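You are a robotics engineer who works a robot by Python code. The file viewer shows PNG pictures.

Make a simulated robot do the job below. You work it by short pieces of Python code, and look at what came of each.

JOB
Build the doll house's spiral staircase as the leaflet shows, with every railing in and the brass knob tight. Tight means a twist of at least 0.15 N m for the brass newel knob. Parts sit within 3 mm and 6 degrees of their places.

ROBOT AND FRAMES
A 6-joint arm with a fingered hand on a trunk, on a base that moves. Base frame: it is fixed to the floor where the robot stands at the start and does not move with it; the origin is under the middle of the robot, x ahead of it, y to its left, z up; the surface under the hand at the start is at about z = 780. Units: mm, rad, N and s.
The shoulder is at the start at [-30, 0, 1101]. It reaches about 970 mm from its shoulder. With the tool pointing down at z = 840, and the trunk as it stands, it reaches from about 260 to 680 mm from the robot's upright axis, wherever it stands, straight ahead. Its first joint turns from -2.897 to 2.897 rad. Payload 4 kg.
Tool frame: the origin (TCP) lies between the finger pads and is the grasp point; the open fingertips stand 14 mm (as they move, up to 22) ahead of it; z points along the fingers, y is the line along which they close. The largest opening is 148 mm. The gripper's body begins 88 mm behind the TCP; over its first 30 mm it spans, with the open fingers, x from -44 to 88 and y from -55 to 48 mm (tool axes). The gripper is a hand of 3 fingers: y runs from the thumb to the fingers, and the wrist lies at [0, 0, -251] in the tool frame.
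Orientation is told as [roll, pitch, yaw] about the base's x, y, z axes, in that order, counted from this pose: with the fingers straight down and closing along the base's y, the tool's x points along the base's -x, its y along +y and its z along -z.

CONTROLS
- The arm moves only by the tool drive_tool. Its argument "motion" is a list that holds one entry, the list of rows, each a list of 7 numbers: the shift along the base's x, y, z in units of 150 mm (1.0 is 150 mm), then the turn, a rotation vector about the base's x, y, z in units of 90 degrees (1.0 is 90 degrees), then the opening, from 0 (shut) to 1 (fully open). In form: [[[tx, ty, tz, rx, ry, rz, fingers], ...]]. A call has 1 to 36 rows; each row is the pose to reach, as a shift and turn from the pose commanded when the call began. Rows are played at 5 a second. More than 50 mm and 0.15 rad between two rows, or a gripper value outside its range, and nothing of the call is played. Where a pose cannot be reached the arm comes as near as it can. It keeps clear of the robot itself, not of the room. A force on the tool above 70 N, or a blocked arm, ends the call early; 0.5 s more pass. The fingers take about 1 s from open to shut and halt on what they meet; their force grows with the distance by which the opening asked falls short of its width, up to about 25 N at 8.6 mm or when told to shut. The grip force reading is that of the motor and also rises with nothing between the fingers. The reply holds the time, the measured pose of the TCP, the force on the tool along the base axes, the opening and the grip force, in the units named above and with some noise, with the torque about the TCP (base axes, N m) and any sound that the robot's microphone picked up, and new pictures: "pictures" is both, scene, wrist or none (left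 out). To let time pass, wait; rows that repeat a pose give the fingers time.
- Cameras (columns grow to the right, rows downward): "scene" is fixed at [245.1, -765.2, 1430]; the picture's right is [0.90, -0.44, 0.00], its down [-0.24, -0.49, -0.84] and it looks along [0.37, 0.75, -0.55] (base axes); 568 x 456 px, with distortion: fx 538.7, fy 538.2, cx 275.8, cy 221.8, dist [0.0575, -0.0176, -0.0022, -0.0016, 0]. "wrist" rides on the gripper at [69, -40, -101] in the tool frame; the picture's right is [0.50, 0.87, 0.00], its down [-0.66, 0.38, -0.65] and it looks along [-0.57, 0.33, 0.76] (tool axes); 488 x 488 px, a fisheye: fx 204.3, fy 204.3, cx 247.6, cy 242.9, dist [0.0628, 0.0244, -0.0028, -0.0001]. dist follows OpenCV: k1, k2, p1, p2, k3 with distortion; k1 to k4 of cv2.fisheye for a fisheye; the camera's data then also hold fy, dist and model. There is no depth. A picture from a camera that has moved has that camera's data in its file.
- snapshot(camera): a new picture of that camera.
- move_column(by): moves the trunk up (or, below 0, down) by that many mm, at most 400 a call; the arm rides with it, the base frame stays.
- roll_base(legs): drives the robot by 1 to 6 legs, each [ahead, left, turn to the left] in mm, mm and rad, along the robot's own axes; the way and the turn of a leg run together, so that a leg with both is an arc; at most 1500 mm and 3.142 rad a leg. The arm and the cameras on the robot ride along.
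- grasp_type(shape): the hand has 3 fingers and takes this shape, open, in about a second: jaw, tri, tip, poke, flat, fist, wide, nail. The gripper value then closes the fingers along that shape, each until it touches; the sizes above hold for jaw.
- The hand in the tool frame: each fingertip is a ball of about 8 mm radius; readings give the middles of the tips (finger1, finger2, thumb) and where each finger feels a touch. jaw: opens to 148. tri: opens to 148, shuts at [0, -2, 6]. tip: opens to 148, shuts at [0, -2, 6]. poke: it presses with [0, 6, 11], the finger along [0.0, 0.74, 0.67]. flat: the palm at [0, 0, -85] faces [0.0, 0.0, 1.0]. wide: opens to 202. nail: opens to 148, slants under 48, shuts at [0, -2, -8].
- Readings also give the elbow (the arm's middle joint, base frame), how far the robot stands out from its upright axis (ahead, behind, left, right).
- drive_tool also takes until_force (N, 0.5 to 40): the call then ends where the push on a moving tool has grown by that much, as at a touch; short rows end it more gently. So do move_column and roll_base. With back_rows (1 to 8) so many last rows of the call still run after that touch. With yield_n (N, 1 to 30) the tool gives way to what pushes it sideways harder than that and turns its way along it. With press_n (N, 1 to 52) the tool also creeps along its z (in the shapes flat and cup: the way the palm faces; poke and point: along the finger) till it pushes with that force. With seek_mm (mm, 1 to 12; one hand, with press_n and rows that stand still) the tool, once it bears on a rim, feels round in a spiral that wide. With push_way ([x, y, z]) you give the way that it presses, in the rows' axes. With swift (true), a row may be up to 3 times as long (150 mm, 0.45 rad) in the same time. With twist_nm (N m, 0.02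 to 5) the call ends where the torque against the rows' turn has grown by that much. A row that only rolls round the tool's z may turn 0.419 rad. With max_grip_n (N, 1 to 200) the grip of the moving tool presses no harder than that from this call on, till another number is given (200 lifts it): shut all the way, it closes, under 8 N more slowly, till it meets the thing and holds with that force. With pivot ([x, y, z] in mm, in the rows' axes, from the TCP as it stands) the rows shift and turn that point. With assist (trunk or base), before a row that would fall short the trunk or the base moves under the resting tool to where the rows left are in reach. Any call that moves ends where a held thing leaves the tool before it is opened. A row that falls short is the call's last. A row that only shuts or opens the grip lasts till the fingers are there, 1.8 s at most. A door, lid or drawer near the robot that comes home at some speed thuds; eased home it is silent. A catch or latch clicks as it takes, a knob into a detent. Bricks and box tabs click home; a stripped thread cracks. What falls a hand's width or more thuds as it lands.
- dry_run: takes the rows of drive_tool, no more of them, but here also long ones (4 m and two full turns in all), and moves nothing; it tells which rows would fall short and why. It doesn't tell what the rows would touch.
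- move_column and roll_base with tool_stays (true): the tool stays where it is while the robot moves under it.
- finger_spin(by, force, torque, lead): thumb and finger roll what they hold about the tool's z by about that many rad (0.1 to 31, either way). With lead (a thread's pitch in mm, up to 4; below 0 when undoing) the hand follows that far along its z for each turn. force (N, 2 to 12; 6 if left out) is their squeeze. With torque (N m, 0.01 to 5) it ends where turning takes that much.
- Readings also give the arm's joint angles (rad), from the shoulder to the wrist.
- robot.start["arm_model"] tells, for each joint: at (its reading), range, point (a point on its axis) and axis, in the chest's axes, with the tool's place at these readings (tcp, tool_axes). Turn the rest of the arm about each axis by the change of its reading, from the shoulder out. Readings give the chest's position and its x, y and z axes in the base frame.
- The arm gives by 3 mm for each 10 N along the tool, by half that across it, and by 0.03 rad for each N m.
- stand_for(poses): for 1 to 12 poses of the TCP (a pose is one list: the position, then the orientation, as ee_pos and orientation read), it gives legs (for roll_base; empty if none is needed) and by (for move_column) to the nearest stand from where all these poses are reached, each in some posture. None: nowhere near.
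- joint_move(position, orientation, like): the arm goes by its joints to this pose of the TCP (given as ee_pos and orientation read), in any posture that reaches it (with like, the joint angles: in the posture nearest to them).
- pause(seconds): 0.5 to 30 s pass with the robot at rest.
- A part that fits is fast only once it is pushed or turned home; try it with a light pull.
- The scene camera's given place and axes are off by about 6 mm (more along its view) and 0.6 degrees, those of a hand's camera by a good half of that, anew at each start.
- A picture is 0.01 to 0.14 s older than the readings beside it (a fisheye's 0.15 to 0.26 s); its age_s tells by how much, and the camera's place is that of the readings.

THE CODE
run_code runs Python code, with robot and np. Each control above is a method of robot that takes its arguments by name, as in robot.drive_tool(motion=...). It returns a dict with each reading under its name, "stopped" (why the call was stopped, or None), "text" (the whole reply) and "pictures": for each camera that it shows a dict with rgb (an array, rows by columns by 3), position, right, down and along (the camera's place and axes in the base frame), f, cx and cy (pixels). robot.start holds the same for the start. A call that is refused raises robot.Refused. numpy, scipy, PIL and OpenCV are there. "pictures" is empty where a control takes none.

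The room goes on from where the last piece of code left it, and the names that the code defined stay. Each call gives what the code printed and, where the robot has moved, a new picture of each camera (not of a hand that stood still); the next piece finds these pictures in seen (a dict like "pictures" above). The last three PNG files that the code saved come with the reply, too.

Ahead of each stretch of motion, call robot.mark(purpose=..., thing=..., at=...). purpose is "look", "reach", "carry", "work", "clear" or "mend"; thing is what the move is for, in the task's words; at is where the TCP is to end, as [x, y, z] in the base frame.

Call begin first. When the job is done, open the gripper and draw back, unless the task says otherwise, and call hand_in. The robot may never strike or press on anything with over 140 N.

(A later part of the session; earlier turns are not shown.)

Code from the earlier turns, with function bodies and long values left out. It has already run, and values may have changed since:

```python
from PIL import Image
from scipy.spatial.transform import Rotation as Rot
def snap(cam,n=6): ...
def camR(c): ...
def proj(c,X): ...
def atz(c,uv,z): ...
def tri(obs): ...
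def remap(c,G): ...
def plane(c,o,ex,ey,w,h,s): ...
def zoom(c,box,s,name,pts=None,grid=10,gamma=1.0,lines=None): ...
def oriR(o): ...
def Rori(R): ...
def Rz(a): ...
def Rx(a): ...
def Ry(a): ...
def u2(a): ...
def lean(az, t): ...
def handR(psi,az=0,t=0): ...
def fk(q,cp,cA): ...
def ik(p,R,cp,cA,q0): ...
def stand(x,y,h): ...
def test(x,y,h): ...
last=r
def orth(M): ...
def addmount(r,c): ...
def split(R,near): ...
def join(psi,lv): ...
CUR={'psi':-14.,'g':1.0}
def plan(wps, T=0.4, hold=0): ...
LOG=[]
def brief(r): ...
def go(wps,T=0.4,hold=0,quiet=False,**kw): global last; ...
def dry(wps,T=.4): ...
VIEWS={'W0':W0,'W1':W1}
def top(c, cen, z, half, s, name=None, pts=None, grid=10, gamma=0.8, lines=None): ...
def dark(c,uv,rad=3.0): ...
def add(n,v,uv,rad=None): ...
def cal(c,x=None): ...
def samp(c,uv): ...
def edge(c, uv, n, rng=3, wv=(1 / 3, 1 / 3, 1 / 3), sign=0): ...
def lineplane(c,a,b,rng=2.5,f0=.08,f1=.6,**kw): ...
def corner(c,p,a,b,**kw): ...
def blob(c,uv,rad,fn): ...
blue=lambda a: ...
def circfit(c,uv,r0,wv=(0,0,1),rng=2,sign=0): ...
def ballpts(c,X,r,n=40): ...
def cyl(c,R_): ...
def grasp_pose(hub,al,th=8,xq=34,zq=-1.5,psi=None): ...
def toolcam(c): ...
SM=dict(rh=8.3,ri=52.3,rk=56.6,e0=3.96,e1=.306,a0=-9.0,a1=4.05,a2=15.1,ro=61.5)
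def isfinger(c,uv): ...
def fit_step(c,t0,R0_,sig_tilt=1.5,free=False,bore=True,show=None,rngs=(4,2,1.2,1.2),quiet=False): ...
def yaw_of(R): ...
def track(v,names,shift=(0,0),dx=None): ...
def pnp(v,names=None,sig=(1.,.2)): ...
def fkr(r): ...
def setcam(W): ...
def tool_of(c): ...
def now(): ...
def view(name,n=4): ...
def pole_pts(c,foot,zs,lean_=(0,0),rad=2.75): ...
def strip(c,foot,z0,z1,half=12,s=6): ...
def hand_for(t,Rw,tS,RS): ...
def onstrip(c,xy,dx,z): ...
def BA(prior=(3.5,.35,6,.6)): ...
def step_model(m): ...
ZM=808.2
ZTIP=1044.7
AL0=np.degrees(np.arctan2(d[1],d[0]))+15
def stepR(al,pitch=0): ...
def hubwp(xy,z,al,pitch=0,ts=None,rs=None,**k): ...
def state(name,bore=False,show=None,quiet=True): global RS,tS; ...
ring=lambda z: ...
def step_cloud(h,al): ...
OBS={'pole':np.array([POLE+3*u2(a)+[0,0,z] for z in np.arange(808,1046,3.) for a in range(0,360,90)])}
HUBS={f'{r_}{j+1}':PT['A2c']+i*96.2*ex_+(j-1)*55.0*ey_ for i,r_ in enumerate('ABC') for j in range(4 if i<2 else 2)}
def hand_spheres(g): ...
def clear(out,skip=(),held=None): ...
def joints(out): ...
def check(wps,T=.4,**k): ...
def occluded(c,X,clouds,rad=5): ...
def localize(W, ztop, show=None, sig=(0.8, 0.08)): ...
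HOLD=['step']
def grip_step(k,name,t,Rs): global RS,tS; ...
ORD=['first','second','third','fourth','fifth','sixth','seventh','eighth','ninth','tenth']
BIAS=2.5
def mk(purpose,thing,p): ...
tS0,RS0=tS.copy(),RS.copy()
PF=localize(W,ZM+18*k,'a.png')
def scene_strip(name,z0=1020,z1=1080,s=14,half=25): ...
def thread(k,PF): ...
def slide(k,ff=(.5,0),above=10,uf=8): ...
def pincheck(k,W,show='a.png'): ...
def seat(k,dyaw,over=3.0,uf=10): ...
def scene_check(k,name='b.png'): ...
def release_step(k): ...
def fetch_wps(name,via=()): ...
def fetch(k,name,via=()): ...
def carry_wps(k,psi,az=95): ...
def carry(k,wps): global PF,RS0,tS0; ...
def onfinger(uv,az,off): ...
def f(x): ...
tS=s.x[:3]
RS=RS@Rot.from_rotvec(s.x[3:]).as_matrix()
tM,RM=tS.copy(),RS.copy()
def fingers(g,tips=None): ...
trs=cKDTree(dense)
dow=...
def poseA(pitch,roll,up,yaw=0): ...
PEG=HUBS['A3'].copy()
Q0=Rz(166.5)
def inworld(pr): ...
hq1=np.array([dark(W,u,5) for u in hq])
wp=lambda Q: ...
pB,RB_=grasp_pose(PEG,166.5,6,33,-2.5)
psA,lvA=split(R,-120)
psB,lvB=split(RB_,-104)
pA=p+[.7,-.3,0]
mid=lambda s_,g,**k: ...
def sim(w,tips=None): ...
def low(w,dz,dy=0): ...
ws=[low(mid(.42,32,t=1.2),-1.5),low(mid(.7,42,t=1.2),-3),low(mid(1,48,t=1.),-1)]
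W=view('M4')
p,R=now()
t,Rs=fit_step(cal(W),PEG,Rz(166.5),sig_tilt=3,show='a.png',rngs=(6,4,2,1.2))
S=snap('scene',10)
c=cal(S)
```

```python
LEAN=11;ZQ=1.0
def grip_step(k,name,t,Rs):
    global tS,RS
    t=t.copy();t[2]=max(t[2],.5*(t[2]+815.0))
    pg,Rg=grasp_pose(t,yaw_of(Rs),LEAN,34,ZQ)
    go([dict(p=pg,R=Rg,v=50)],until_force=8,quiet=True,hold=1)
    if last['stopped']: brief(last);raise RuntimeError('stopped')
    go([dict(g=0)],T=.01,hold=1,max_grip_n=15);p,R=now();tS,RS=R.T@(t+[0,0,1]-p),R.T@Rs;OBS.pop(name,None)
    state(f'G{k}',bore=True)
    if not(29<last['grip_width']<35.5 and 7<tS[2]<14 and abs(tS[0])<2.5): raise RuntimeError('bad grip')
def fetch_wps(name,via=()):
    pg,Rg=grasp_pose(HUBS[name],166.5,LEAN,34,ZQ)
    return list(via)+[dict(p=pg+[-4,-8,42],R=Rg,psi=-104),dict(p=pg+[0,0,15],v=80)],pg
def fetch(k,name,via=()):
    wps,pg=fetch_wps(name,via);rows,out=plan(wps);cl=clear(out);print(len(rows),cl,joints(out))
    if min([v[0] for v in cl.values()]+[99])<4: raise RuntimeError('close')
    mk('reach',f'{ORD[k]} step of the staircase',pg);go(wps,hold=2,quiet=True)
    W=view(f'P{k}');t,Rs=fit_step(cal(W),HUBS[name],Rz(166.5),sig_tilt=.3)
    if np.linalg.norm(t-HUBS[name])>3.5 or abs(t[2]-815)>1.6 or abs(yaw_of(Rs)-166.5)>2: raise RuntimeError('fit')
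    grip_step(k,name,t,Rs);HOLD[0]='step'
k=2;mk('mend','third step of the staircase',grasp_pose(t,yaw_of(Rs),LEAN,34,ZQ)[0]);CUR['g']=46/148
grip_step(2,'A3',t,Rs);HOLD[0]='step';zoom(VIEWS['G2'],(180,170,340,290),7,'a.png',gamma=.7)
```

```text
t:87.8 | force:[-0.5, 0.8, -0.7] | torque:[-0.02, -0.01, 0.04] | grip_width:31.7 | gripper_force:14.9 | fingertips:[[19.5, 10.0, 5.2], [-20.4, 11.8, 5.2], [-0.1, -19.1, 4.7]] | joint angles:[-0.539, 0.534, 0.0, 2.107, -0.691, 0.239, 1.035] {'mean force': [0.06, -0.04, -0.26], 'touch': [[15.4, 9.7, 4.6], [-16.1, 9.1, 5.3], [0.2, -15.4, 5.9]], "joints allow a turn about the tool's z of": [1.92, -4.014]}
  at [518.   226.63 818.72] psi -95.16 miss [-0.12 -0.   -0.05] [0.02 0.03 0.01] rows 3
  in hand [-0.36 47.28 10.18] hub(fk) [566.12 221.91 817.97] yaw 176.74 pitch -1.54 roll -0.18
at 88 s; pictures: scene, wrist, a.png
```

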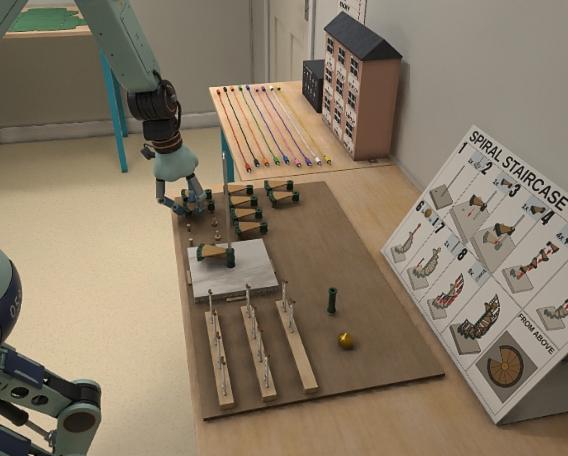

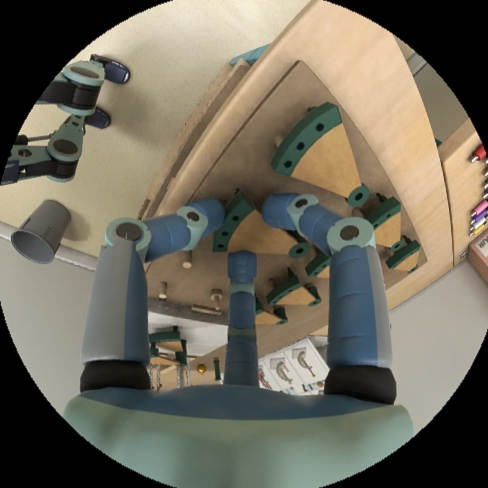

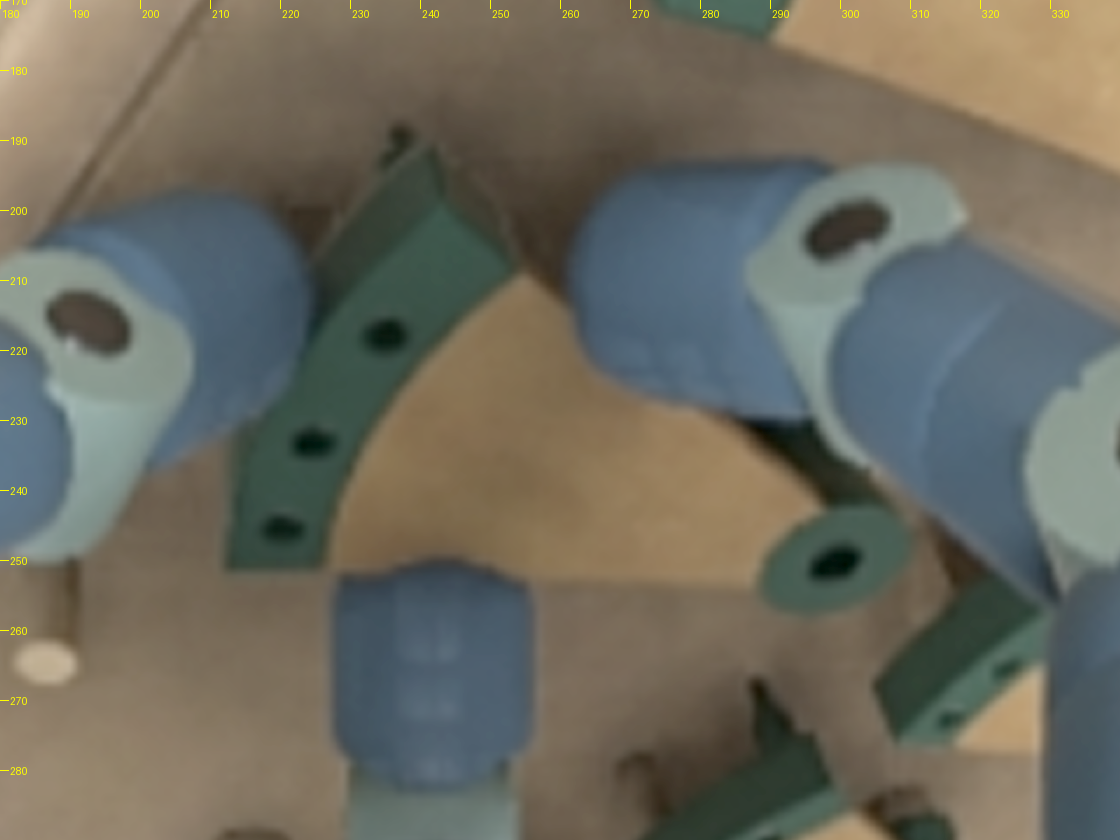

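```python
def onpole(k,ff=(.3,0)):
    al=AL0+30*k;p,R=now();hb=p+R@(tS+RS@[0,0,-18])
    if np.linalg.norm((hb-PF)[:2])>3 or not 3<hb[2]-ZTIP<10 or not 29<last['grip_width']<35.5: raise RuntimeError('off')
    mk('carry',f'{ORD[k]} step of the staircase',hubwp(PF,ZM+18*(k+1),al,BIAS)['p'])
    W=thread(k,PF)
    if last['stopped'] or np.linalg.norm(tS-tS0)>2.5: raise RuntimeError('thread')
    W=slide(k,ff)
    if last['stopped']: raise RuntimeError('slide')
    return pincheck(k,W)
carry(k,carry_wps(k,-89));dyaw=onpole(k)
```

```text
14 {'pole': (6.4, 12.1), 'A4': (21.4, 0.0)} J5 -0.67..0.04 J6min 0.25 J7 -0.30..1.02 J4min 2.01 err 0.0 maxdq 0.18
t:91.1 | force:[-0.4, 0.8, 0.2] | torque:[0.0, -0.02, 0.01] | grip_width:31.4 | gripper_force:15.3 | fingertips:[[19.7, 10.2, 4.7], [-19.4, 10.9, 4.6], [-0.1, -19.1, 4.7]] | joint angles:[0.038, -0.047, 0.0, 2.011, 0.04, 0.901, -0.295] {'mean force': [0.05, 0.07, -0.11], 'touch': [[15.2, 9.7, 4.9], [-16.8, 9.7, 5.2], [0.0, -14.5, 5.1]], "joints allow a turn about the tool's z of": [3.316, -2.618]}
  at [ 475.29   -1.82 1074.68] psi -90.56 miss [0.48 0.18 1.33] [-0.05 -0.03 -0.1 ] rows 16
  in hand [-0.37 47.38  9.36] hub(fk) [ 523.47   -2.71 1071.37] yaw 180.81 pitch 2.26 roll -0.01
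  pole in fk frame [ 522.96   -2.91 1044.66] n 71 27 x [-0.57  0.19 -0.13 -0.15 -0.1  -0.15]
  hub bottom [ 522.76   -2.72 1053.39]
t:94.1 | force:[1.5, -0.4, 0.6] | torque:[0.0, -0.03, -0.01] | grip_width:30.9 | gripper_force:15.3 | fingertips:[[20.8, 11.5, 5.2], [-20.6, 11.8, 5.0], [-0.1, -19.1, 4.7]] | joint angles:[0.04, -0.003, 0.0, 2.063, 0.047, 0.813, -0.311] {'mean force': [0.9, -0.28, 0.24], 'touch': [[14.9, 8.7, 4.7], [-15.9, 11.2, 4.8], [-0.4, -14.1, 5.1]], "joints allow a turn about the tool's z of": [3.316, -2.618]}
  at [ 474.     -1.86 1041.13] psi -90.18 miss [-1.18  0.64 -1.06] [ 0.21  0.17 -0.2 ] rows 14
  in hand [-1.19 48.32  8.43] hub(fk) [ 522.98   -3.23 1038.53] yaw 180.83 pitch 0.71 roll -0.20
t:100.5 | stopped:stopped in row 9: the force on the tool changed by as much as was asked; the commanded pose now lies on the row's line, as far along as the tool got | force:[0.7, 0.9, 3.7] | torque:[0.02, -0.07, 0.04] | grip_width:32.1 | gripper_force:14.4 | fingertips:[[20.8, 11.5, 5.2], [-19.7, 13.1, 4.9], [0.3, -19.4, 4.4]] | joint angles:[0.042, 0.253, 0.0, 2.194, 0.086, 0.424, -0.361] {'touch': [[14.6, 11.2, 5.0], [-14.4, 11.5, 3.8], [0.2, -14.1, 5.3]], "joints allow a turn about the tool's z of": [3.316, -2.618], 'stopped in row 9': "the force on the tool changed by as much as was asked; the commanded pose now lies on the row's line, as far along as the tool got"}
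  at [474.6   -3.52 905.79] psi -90.06 miss [ 0.3  -1.66 30.99] [-0.03 -0.18  0.12] rows 12
  in hand [ 0.26 48.95  5.59] hub(fk) [523.87  -3.33 906.23] yaw 182.20 pitch -1.75 roll -0.24
Traceback (most recent call last):
  File "code51", line 11, in <module>
    carry(k,carry_wps(k,-89));dyaw=onpole(k)
                                   ~~~~~~^^^
  File "code51", line 9, in onpole
    if last['stopped']: raise RuntimeError('slide')
                        ^^^^^^^^^^^^^^^^^^^^^^^^^^^
RuntimeError: slide
at 100 s; pictures: scene, wrist, a.png, b.png
```

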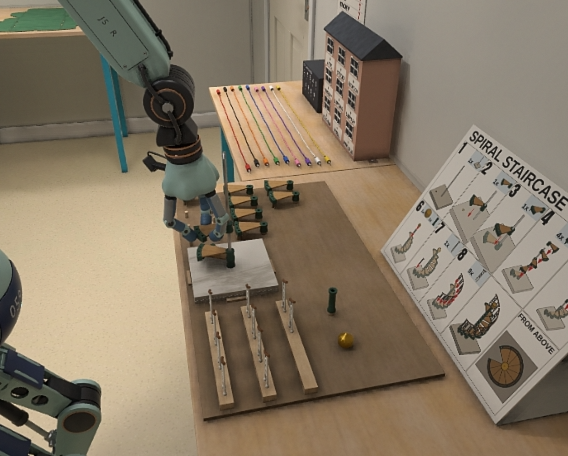

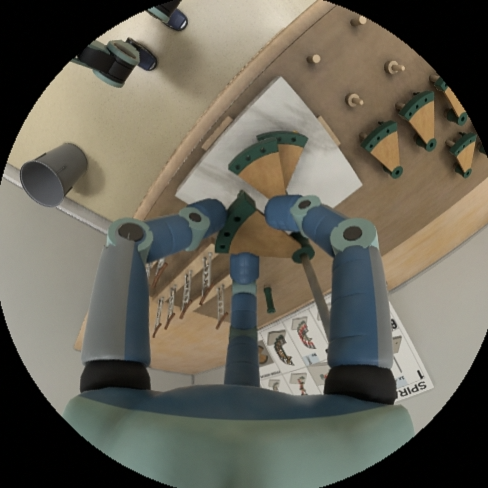

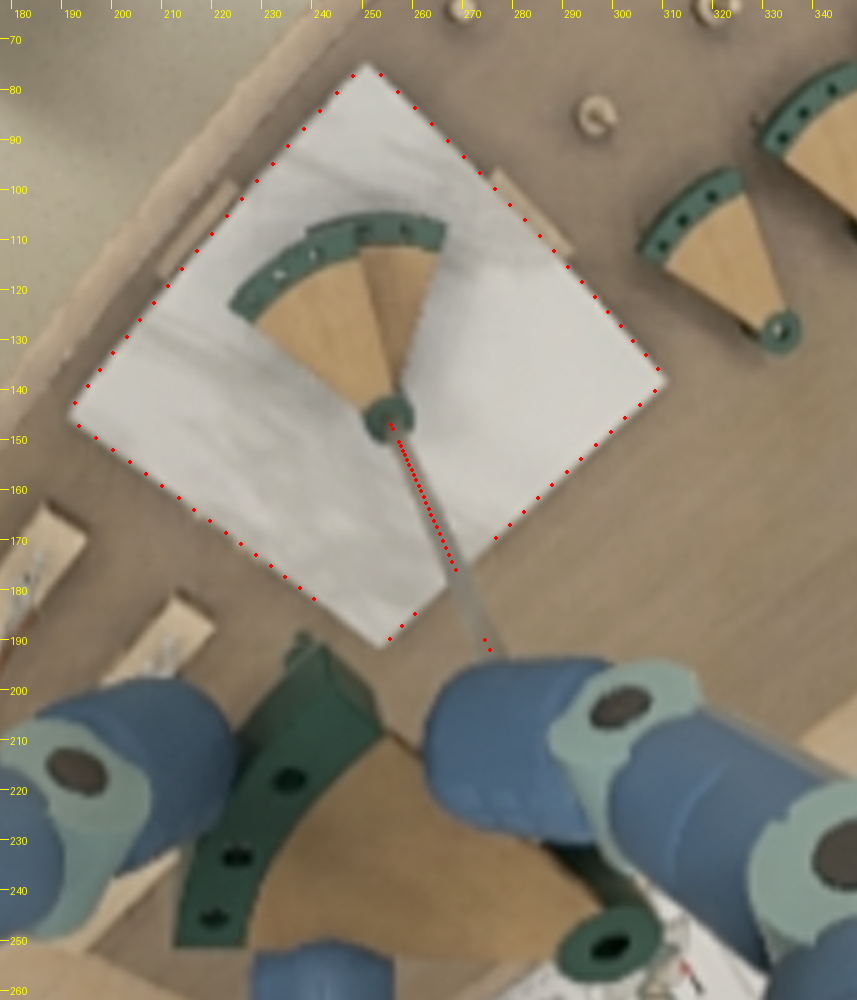

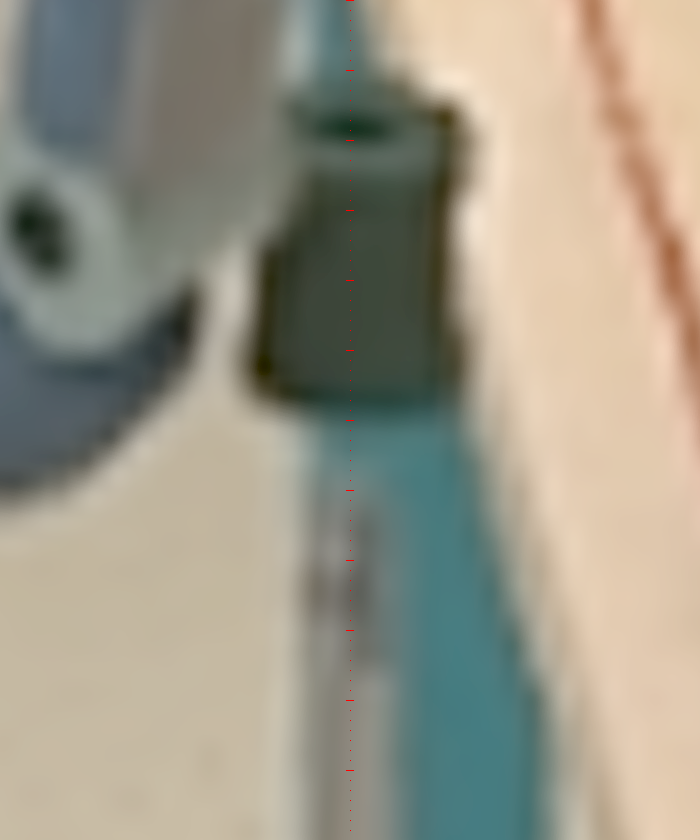

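```python
def tiltwp(k,dp,dz,dr=0,dt=0,**kw):
    # turn rim-up by dp about the hub's middle, sink by dz, shift outward by dr
    al=AL0+30*k;p,R=CUR['p'],CUR['R'];h=p+R@(tS+RS@[0,0,-9]);Q=Rot.from_rotvec(-u2(al+90)*np.radians(dp)).as_matrix()
    return dict(p=h+Q@(p-h)+[0,0,dz]+dr*u2(al)+dt*u2(al+90),R=Q@R,**kw)
now();mk('mend','third step of the staircase',CUR['p']-[0,0,34])
r=go([tiltwp(k,3,.5,-.7,t=.5),tiltwp(k,3,ZM+18*3+10-906.2+2,-.7,v=20)],T=.2,hold=2,until_force=6)
W=state('V2');dyaw=pincheck(k,W)
```

```text
t:103.4 | force:[-0.1, 0.0, -0.2] | torque:[-0.01, 0.01, 0.0] | grip_width:32.2 | gripper_force:15.6 | fingertips:[[20.8, 11.5, 5.2], [-19.8, 12.0, 4.8], [0.2, -20.2, 5.4]] | joint angles:[0.03, 0.34, 0.0, 2.159, 0.04, 0.422, -0.311] {'mean force': [-0.87, 0.72, 0.42], 'touch': [[15.1, 11.2, 3.7], [-14.8, 11.2, 5.5], [-0.2, -13.8, 4.8]], "joints allow a turn about the tool's z of": [3.316, -2.618]}
  at [475.16  -3.15 876.78] psi -89.95 miss [-0.66  0.34  0.41] [-0.01  0.08  0.1 ] rows 14
  in hand [-0.4  48.32  5.56] hub(fk) [523.74  -3.53 874.56] yaw 181.72 pitch 0.48 roll -0.39
   lower hole [-0.9  -0.51] r 57.16   lower hole [-0.37 -0.6 ] r 57.10
   lower step yaw err [ 0.43 -0.05] pin yaw err 0.26 pin above 6.9
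at 103 s; pictures: scene, wrist, a.png
```

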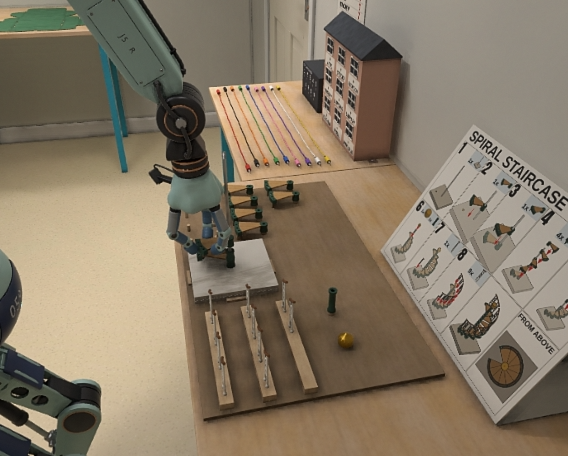

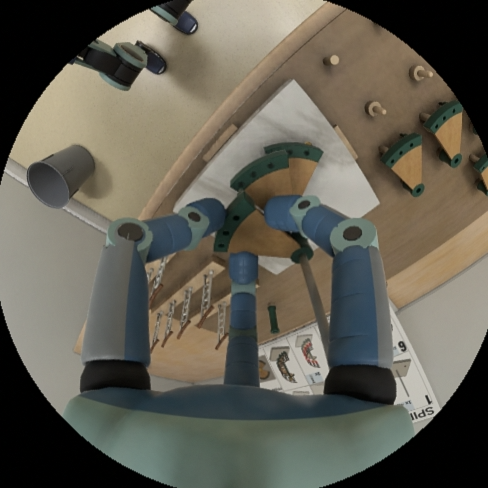

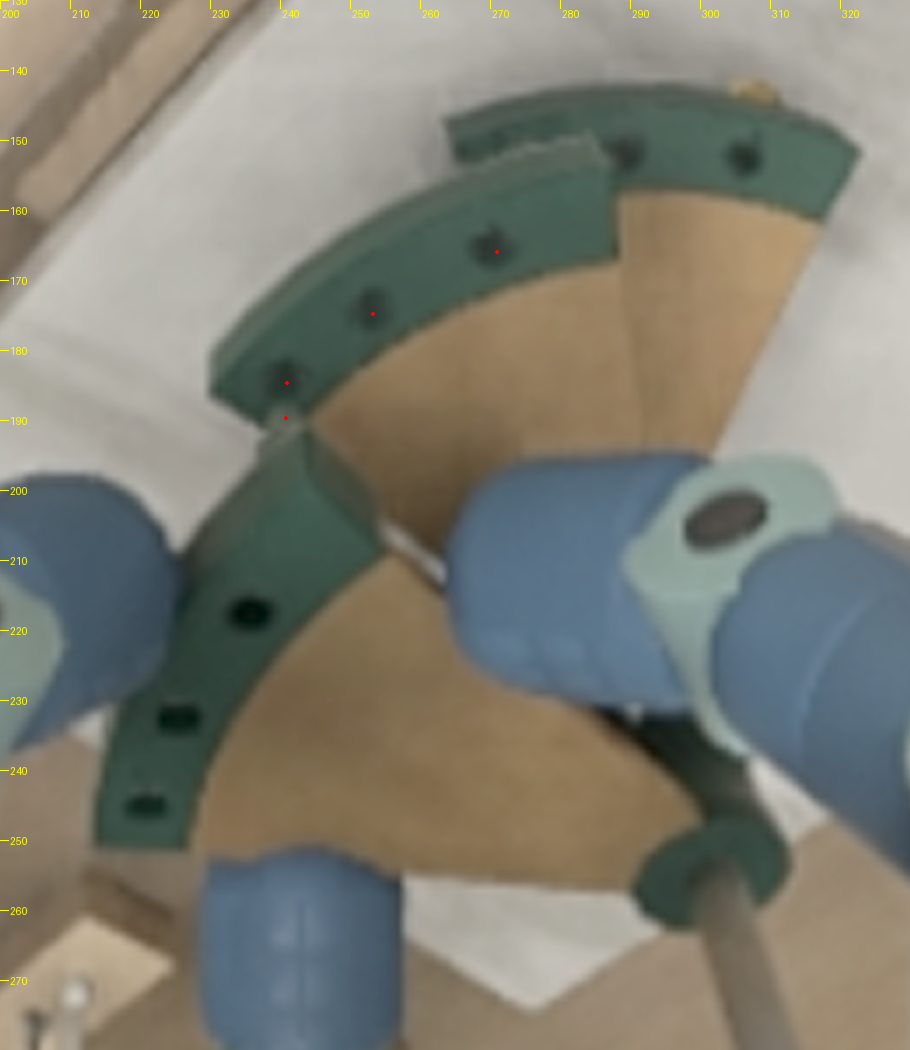

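```python
W=seat(k,dyaw*.9);zoom(W,(200,140,330,280),7,'a.png',gamma=.7);scene_check(k)
```

```text
t:106.4 | force:[-1.8, -0.2, 4.5] | torque:[0.02, -0.1, -0.02] | grip_width:31.3 | gripper_force:15.3 | fingertips:[[20.8, 11.5, 5.2], [-19.8, 12.0, 4.8], [0.2, -20.2, 5.4]] | joint angles:[0.028, 0.374, 0.0, 2.162, 0.045, 0.382, -0.316] {'mean force': [-1.92, 0.04, 3.68], 'touch': [[14.8, 10.8, 5.3], [-15.0, 11.2, 5.4], [0.6, -13.5, 4.6]], "joints allow a turn about the tool's z of": [3.316, -2.618]}
  at [475.74  -2.46 862.55] psi -89.85 miss [0.58 0.63 1.13] [-0.01 -0.19  0.17] rows 14
  in hand [-0.56 48.11  3.96] hub(fk) [524.02  -2.91 862.07] yaw 181.50 pitch -1.11 roll -0.50
at 106 s; pictures: scene, wrist, a.png, b.png
```

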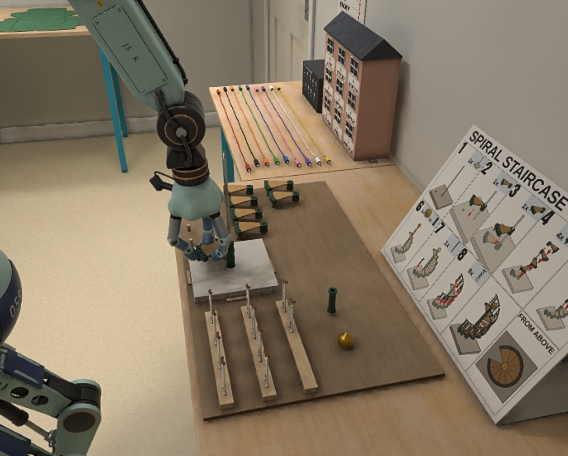

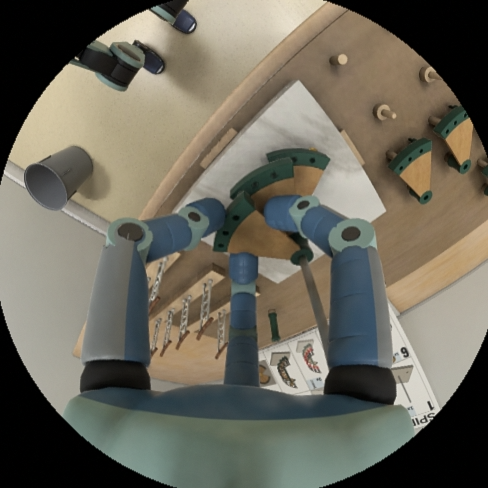

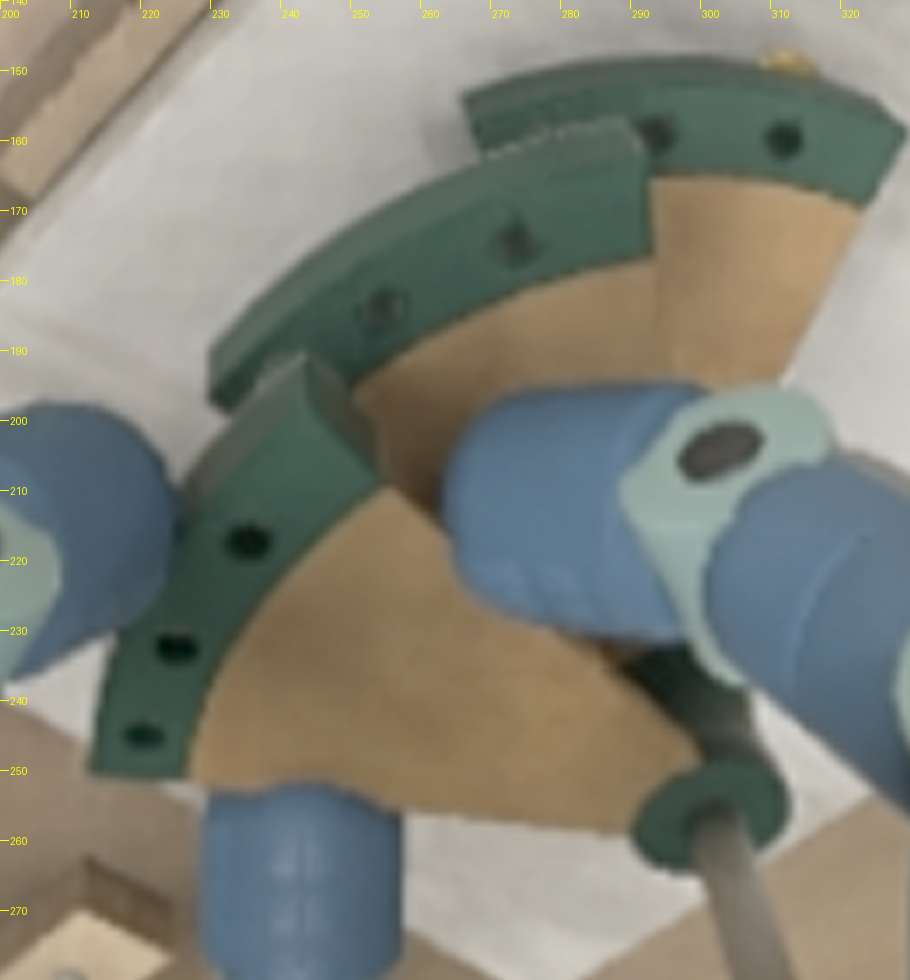

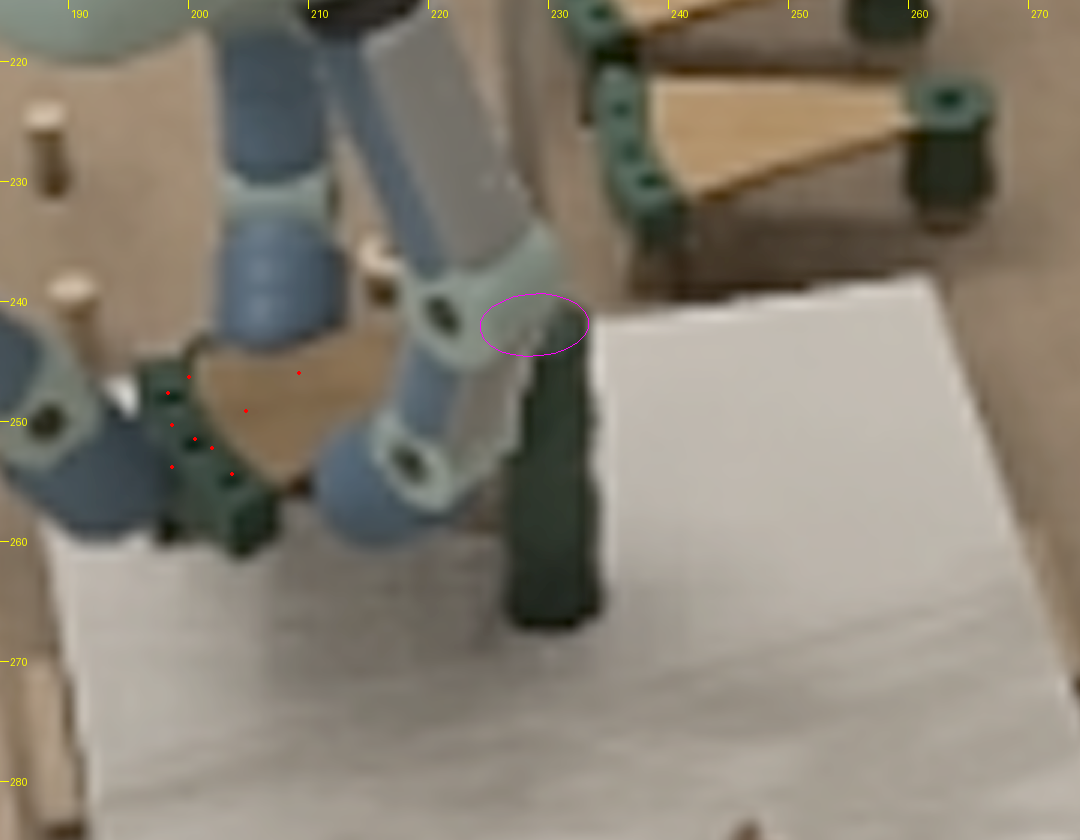

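```python
def slide(k,ff=(0,0),above=10,uf=8,extra=1.5):
    al=AL0+30*k;p,R=now();h=p+R@tS;zt=ZM+18*(k+1)+above
    d_in=(tS-tS0)[1]+.13*(tS-tS0)[2];Fm=np.array(last.get('mean force',last['force']));dr=np.clip(.5*(-d_in+.5*(Fm@u2(al))),-1,1)
    dt=np.clip(.3*(tS-tS0)[0]*((R@[1,0,0])@u2(al+90)),-.6,.6);print('  side correction',round(dr,2),round(dt,2))
    w=tiltwp(k,extra,zt-h[2],dr,dt,v=100);w['p']=w['p']+[ff[0],ff[1],0]
    r=go([tiltwp(k,.3,-4,dr,dt,t=.2),w],T=.2,hold=2,until_force=uf)
    return state(f'V{k}')
def home(k,dyaw):
    if abs(dyaw)>2: raise RuntimeError('yaw')
    W=seat(k,dyaw*.9);zoom(W,(200,140,330,280),7,'a.png',gamma=.7);scene_check(k);p,R=now();print('  above seat %.2f'%((p+R@tS)[2]-ZM-18*(k+1)))
release_step(2);k=3;fetch(k,'A4');carry(k,carry_wps(k,-59));dyaw=onpole(k,(0,0))
```

```text
11 {'pole': (6.5, 1.2), 'A4': (10.0, 10.0), 's1': (24.3, 1.6), 's2': (8.1, 0.9)} J5 -0.59..0.03 J6min 0.36 J7 -0.27..1.18 J4min 1.98 err 0.0 maxdq 0.22
step fit d [ 0.73 -0.01  0.48 -0.15  0.32  0.29] sd [0.13 0.17 0.19 0.23 0.2  0.13] n 47 rms 0.11 holes [ 0.02  0.01  0.08 -0.01 -0.08  0.03 -0.03 -0.  ] {}
t:114.0 | force:[-0.2, -0.2, 0.4] | torque:[-0.02, 0.0, 0.0] | grip_width:31.9 | gripper_force:10.8 | fingertips:[[20.5, 9.9, 5.7], [-18.9, 9.3, 4.9], [0.2, -24.0, 5.2]] | joint angles:[-0.665, 0.599, 0.0, 1.967, -0.63, 0.363, 1.223] {'mean force': [-0.21, 0.15, -0.18], 'touch': [[16.9, 8.5, 6.3], [-13.7, 7.8, 6.0], [-0.2, -18.4, 6.1]], "joints allow a turn about the tool's z of": [1.745, -4.189]}
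  at [534.29 286.36 819.  ] psi -103.40 miss [0.01 0.11 0.02] [-0. -0.  0.] rows 3
  in hand [-0.43 43.84 13.02] hub(fk) [578.48 275.38 814.68] yaw 165.92 pitch 0.03 roll -0.10
16 {'pole': (6.5, 13.8)} J5 -0.62..0.18 J6min 0.37 J7 -1.05..1.21 J4min 1.94 err 0.0 maxdq 0.24
t:115.7 | stopped:stopped in row 7: the held thing left the tool; the commanded pose is now the measured one | force:[0.9, 0.3, 0.6] | torque:[0.01, 0.0, -0.01] | grip_width:14.2 | gripper_force:0.1 | fingertips:[[12.1, 6.5, 6.2], [-11.0, 6.2, 5.4], [-0.1, -16.0, 6.2]] | joint angles:[-0.571, 0.386, 0.0, 2.056, -0.37, 0.436, 0.726] {"joints allow a turn about the tool's z of": [2.269, -3.665], 'stopped in row 7': 'the held thing left the tool; the commanded pose is now the measured one'}
  at [526.14 239.05 890.75] psi -94.92 miss [  41.82  265.35 -184.72] [  0.17  -1.33 -37.01] rows 18
  in hand [ 0.81 42.81  9.54] hub(fk) [569.86 236.07 888.76] yaw 140.88 pitch 2.59 roll 0.50
  pole in fk frame [525.69  -1.63 880.04] n 24 10 x [-3.01  0.5  -0.85  0.05  0.02 -0.02]
  hub bottom [569.13 236.46 870.78]
Traceback (most recent call last):
  File "code54", line 12, in <module>
    release_step(2);k=3;fetch(k,'A4');carry(k,carry_wps(k,-59));dyaw=onpole(k,(0,0))
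                                                                     ~~~~~~^^^^^^^^^
  File "code51", line 4, in onpole
    if np.linalg.norm((hb-PF)[:2])>3 or not 3<hb[2]-ZTIP<10 or not 29<last['grip_width']<35.5: raise RuntimeError('off')
                                                                                               ^^^^^^^^^^^^^^^^^^^^^^^^^
RuntimeError: off
at 116 s; pictures: scene, wrist, a.png, b.png
```

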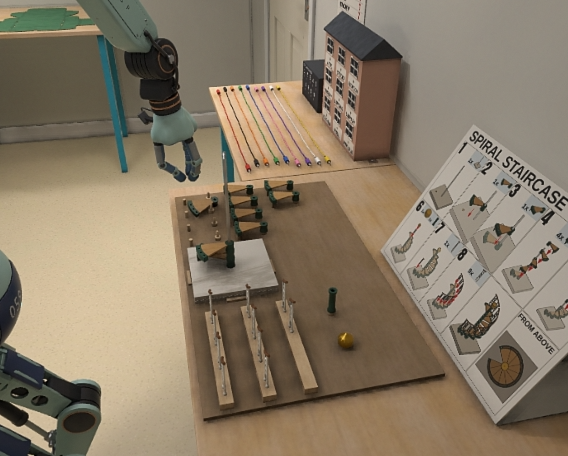

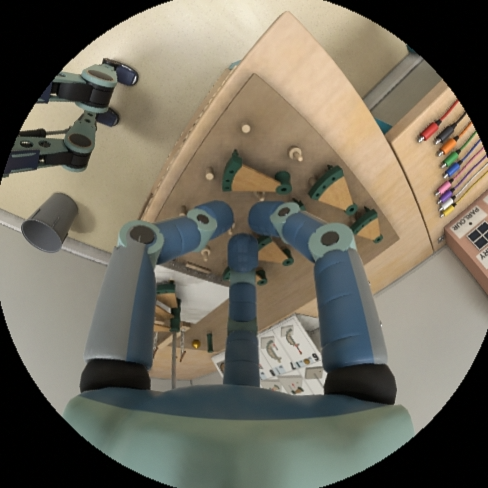

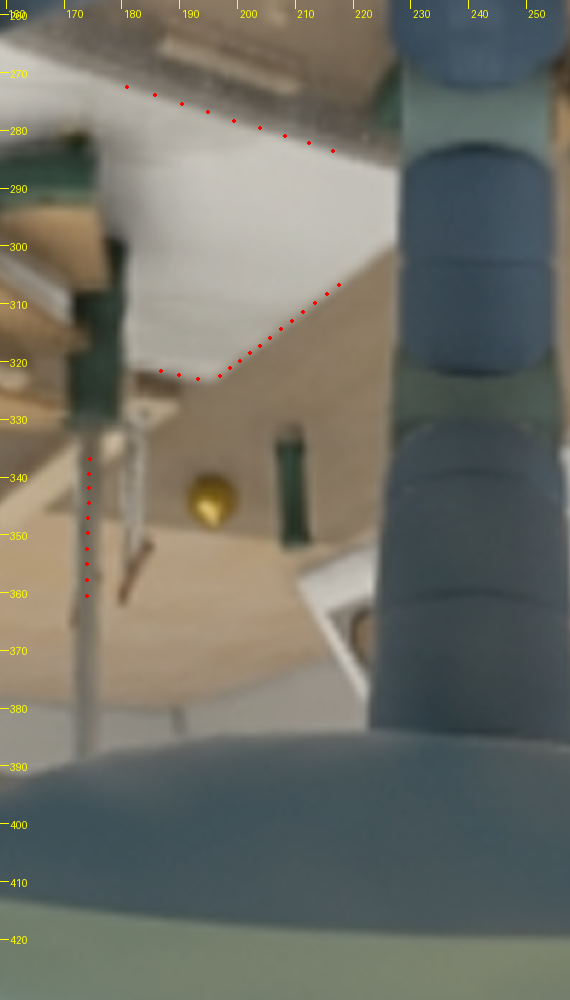

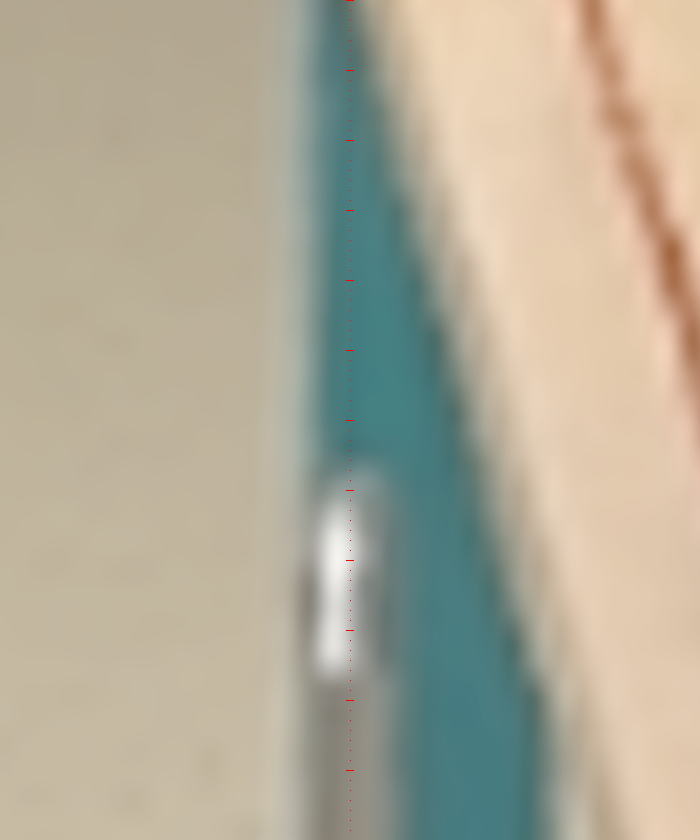

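```python
HOLD[0]=None
for r in LOG[-5:]:
    p_,R_=fkr(r);print(r['t'],p_,np.array(r['ee_pos'])-p_,r['orientation'],r['chest position'],r['grip_width'],r.get('sound'))
print(LOG[-1]['text'])
print('target',grasp_pose(HUBS['A4']+[.73,0,.48],166.8,LEAN,34,ZQ)[0])
W=view('M5',8);zoom(W,(190,110,350,250),8,'a.png',gamma=.7)
S=snap('scene',10);zoom(S,(175,185,235,235),18,'b.png',gamma=.7)
a=zoom(VIEWS['G3'],(180,170,340,280),7,None,gamma=.7);b=zoom(VIEWS['P3'],(180,160,340,270),7,None,gamma=.7);Image.fromarray(np.vstack([a,b])).save('c.png')
```

```text
108.9 [471.24  -3.22 886.47] [ 0.16 -1.28 -0.37] [0.067, -0.006, -1.57] [37.8, 115.8, 1106.6] 44.9 None
111.6 [530.89 285.54 835.3 ] [-1.09 -0.14 -0.6 ] [0.193, -0.002, -1.804] [37.7, 115.8, 1106.6] 44.9 None
112.8 [534.29 286.25 818.98] [ 0.11 -0.85 -0.28] [0.192, -0.002, -1.804] [37.7, 115.8, 1106.6] 44.9 None
114.0 [534.29 286.36 819.  ] [ 0.21 -0.66  0.  ] [0.193, 0.0, -1.804] [37.7, 115.9, 1106.6] 31.9 None
115.7 [526.14 239.05 890.75] [-1.44  0.85 -0.65] [0.175, -0.007, -1.655] [39.4, 116.4, 1106.1] 14.2 None
t: 115.7
ee_pos: [524.7, 239.9, 890.1]
orientation: [0.175, -0.007, -1.655]
force: [0.9, 0.3, 0.6]
torque: [0.01, 0.0, -0.01]
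grip_width: 14.2
gripper_force: 0.1
shape: jaw
fingertips: [[12.1, 6.5, 6.2], [-11.0, 6.2, 5.4], [-0.1, -16.0, 6.2]]
joint angles: [-0.571, 0.386, 0.0, 2.056, -0.37, 0.436, 0.726]
elbow: [279.7, 153.3, 1407.1]
joints allow a turn about the tool's z of: [2.269, -3.665]
trunk travel left (down, up): [-253.0, 64.0]
robot x, y, heading: [94.1, 100.7, -0.245]
stands out: [421.0, 291.0, 358.0, 260.0]
chest position: [39.4, 116.4, 1106.1]
chest axes: [[0.9587, -0.2398, -0.1528], [0.2424, 0.9702, -0.0016], [0.1486, -0.0356, 0.9883]]
stopped in row 7: the held thing left the tool; the commanded pose is now the measured one
target [532.55 285.8  819.88]
at 116 s; pictures: a.png, b.png, c.png
```

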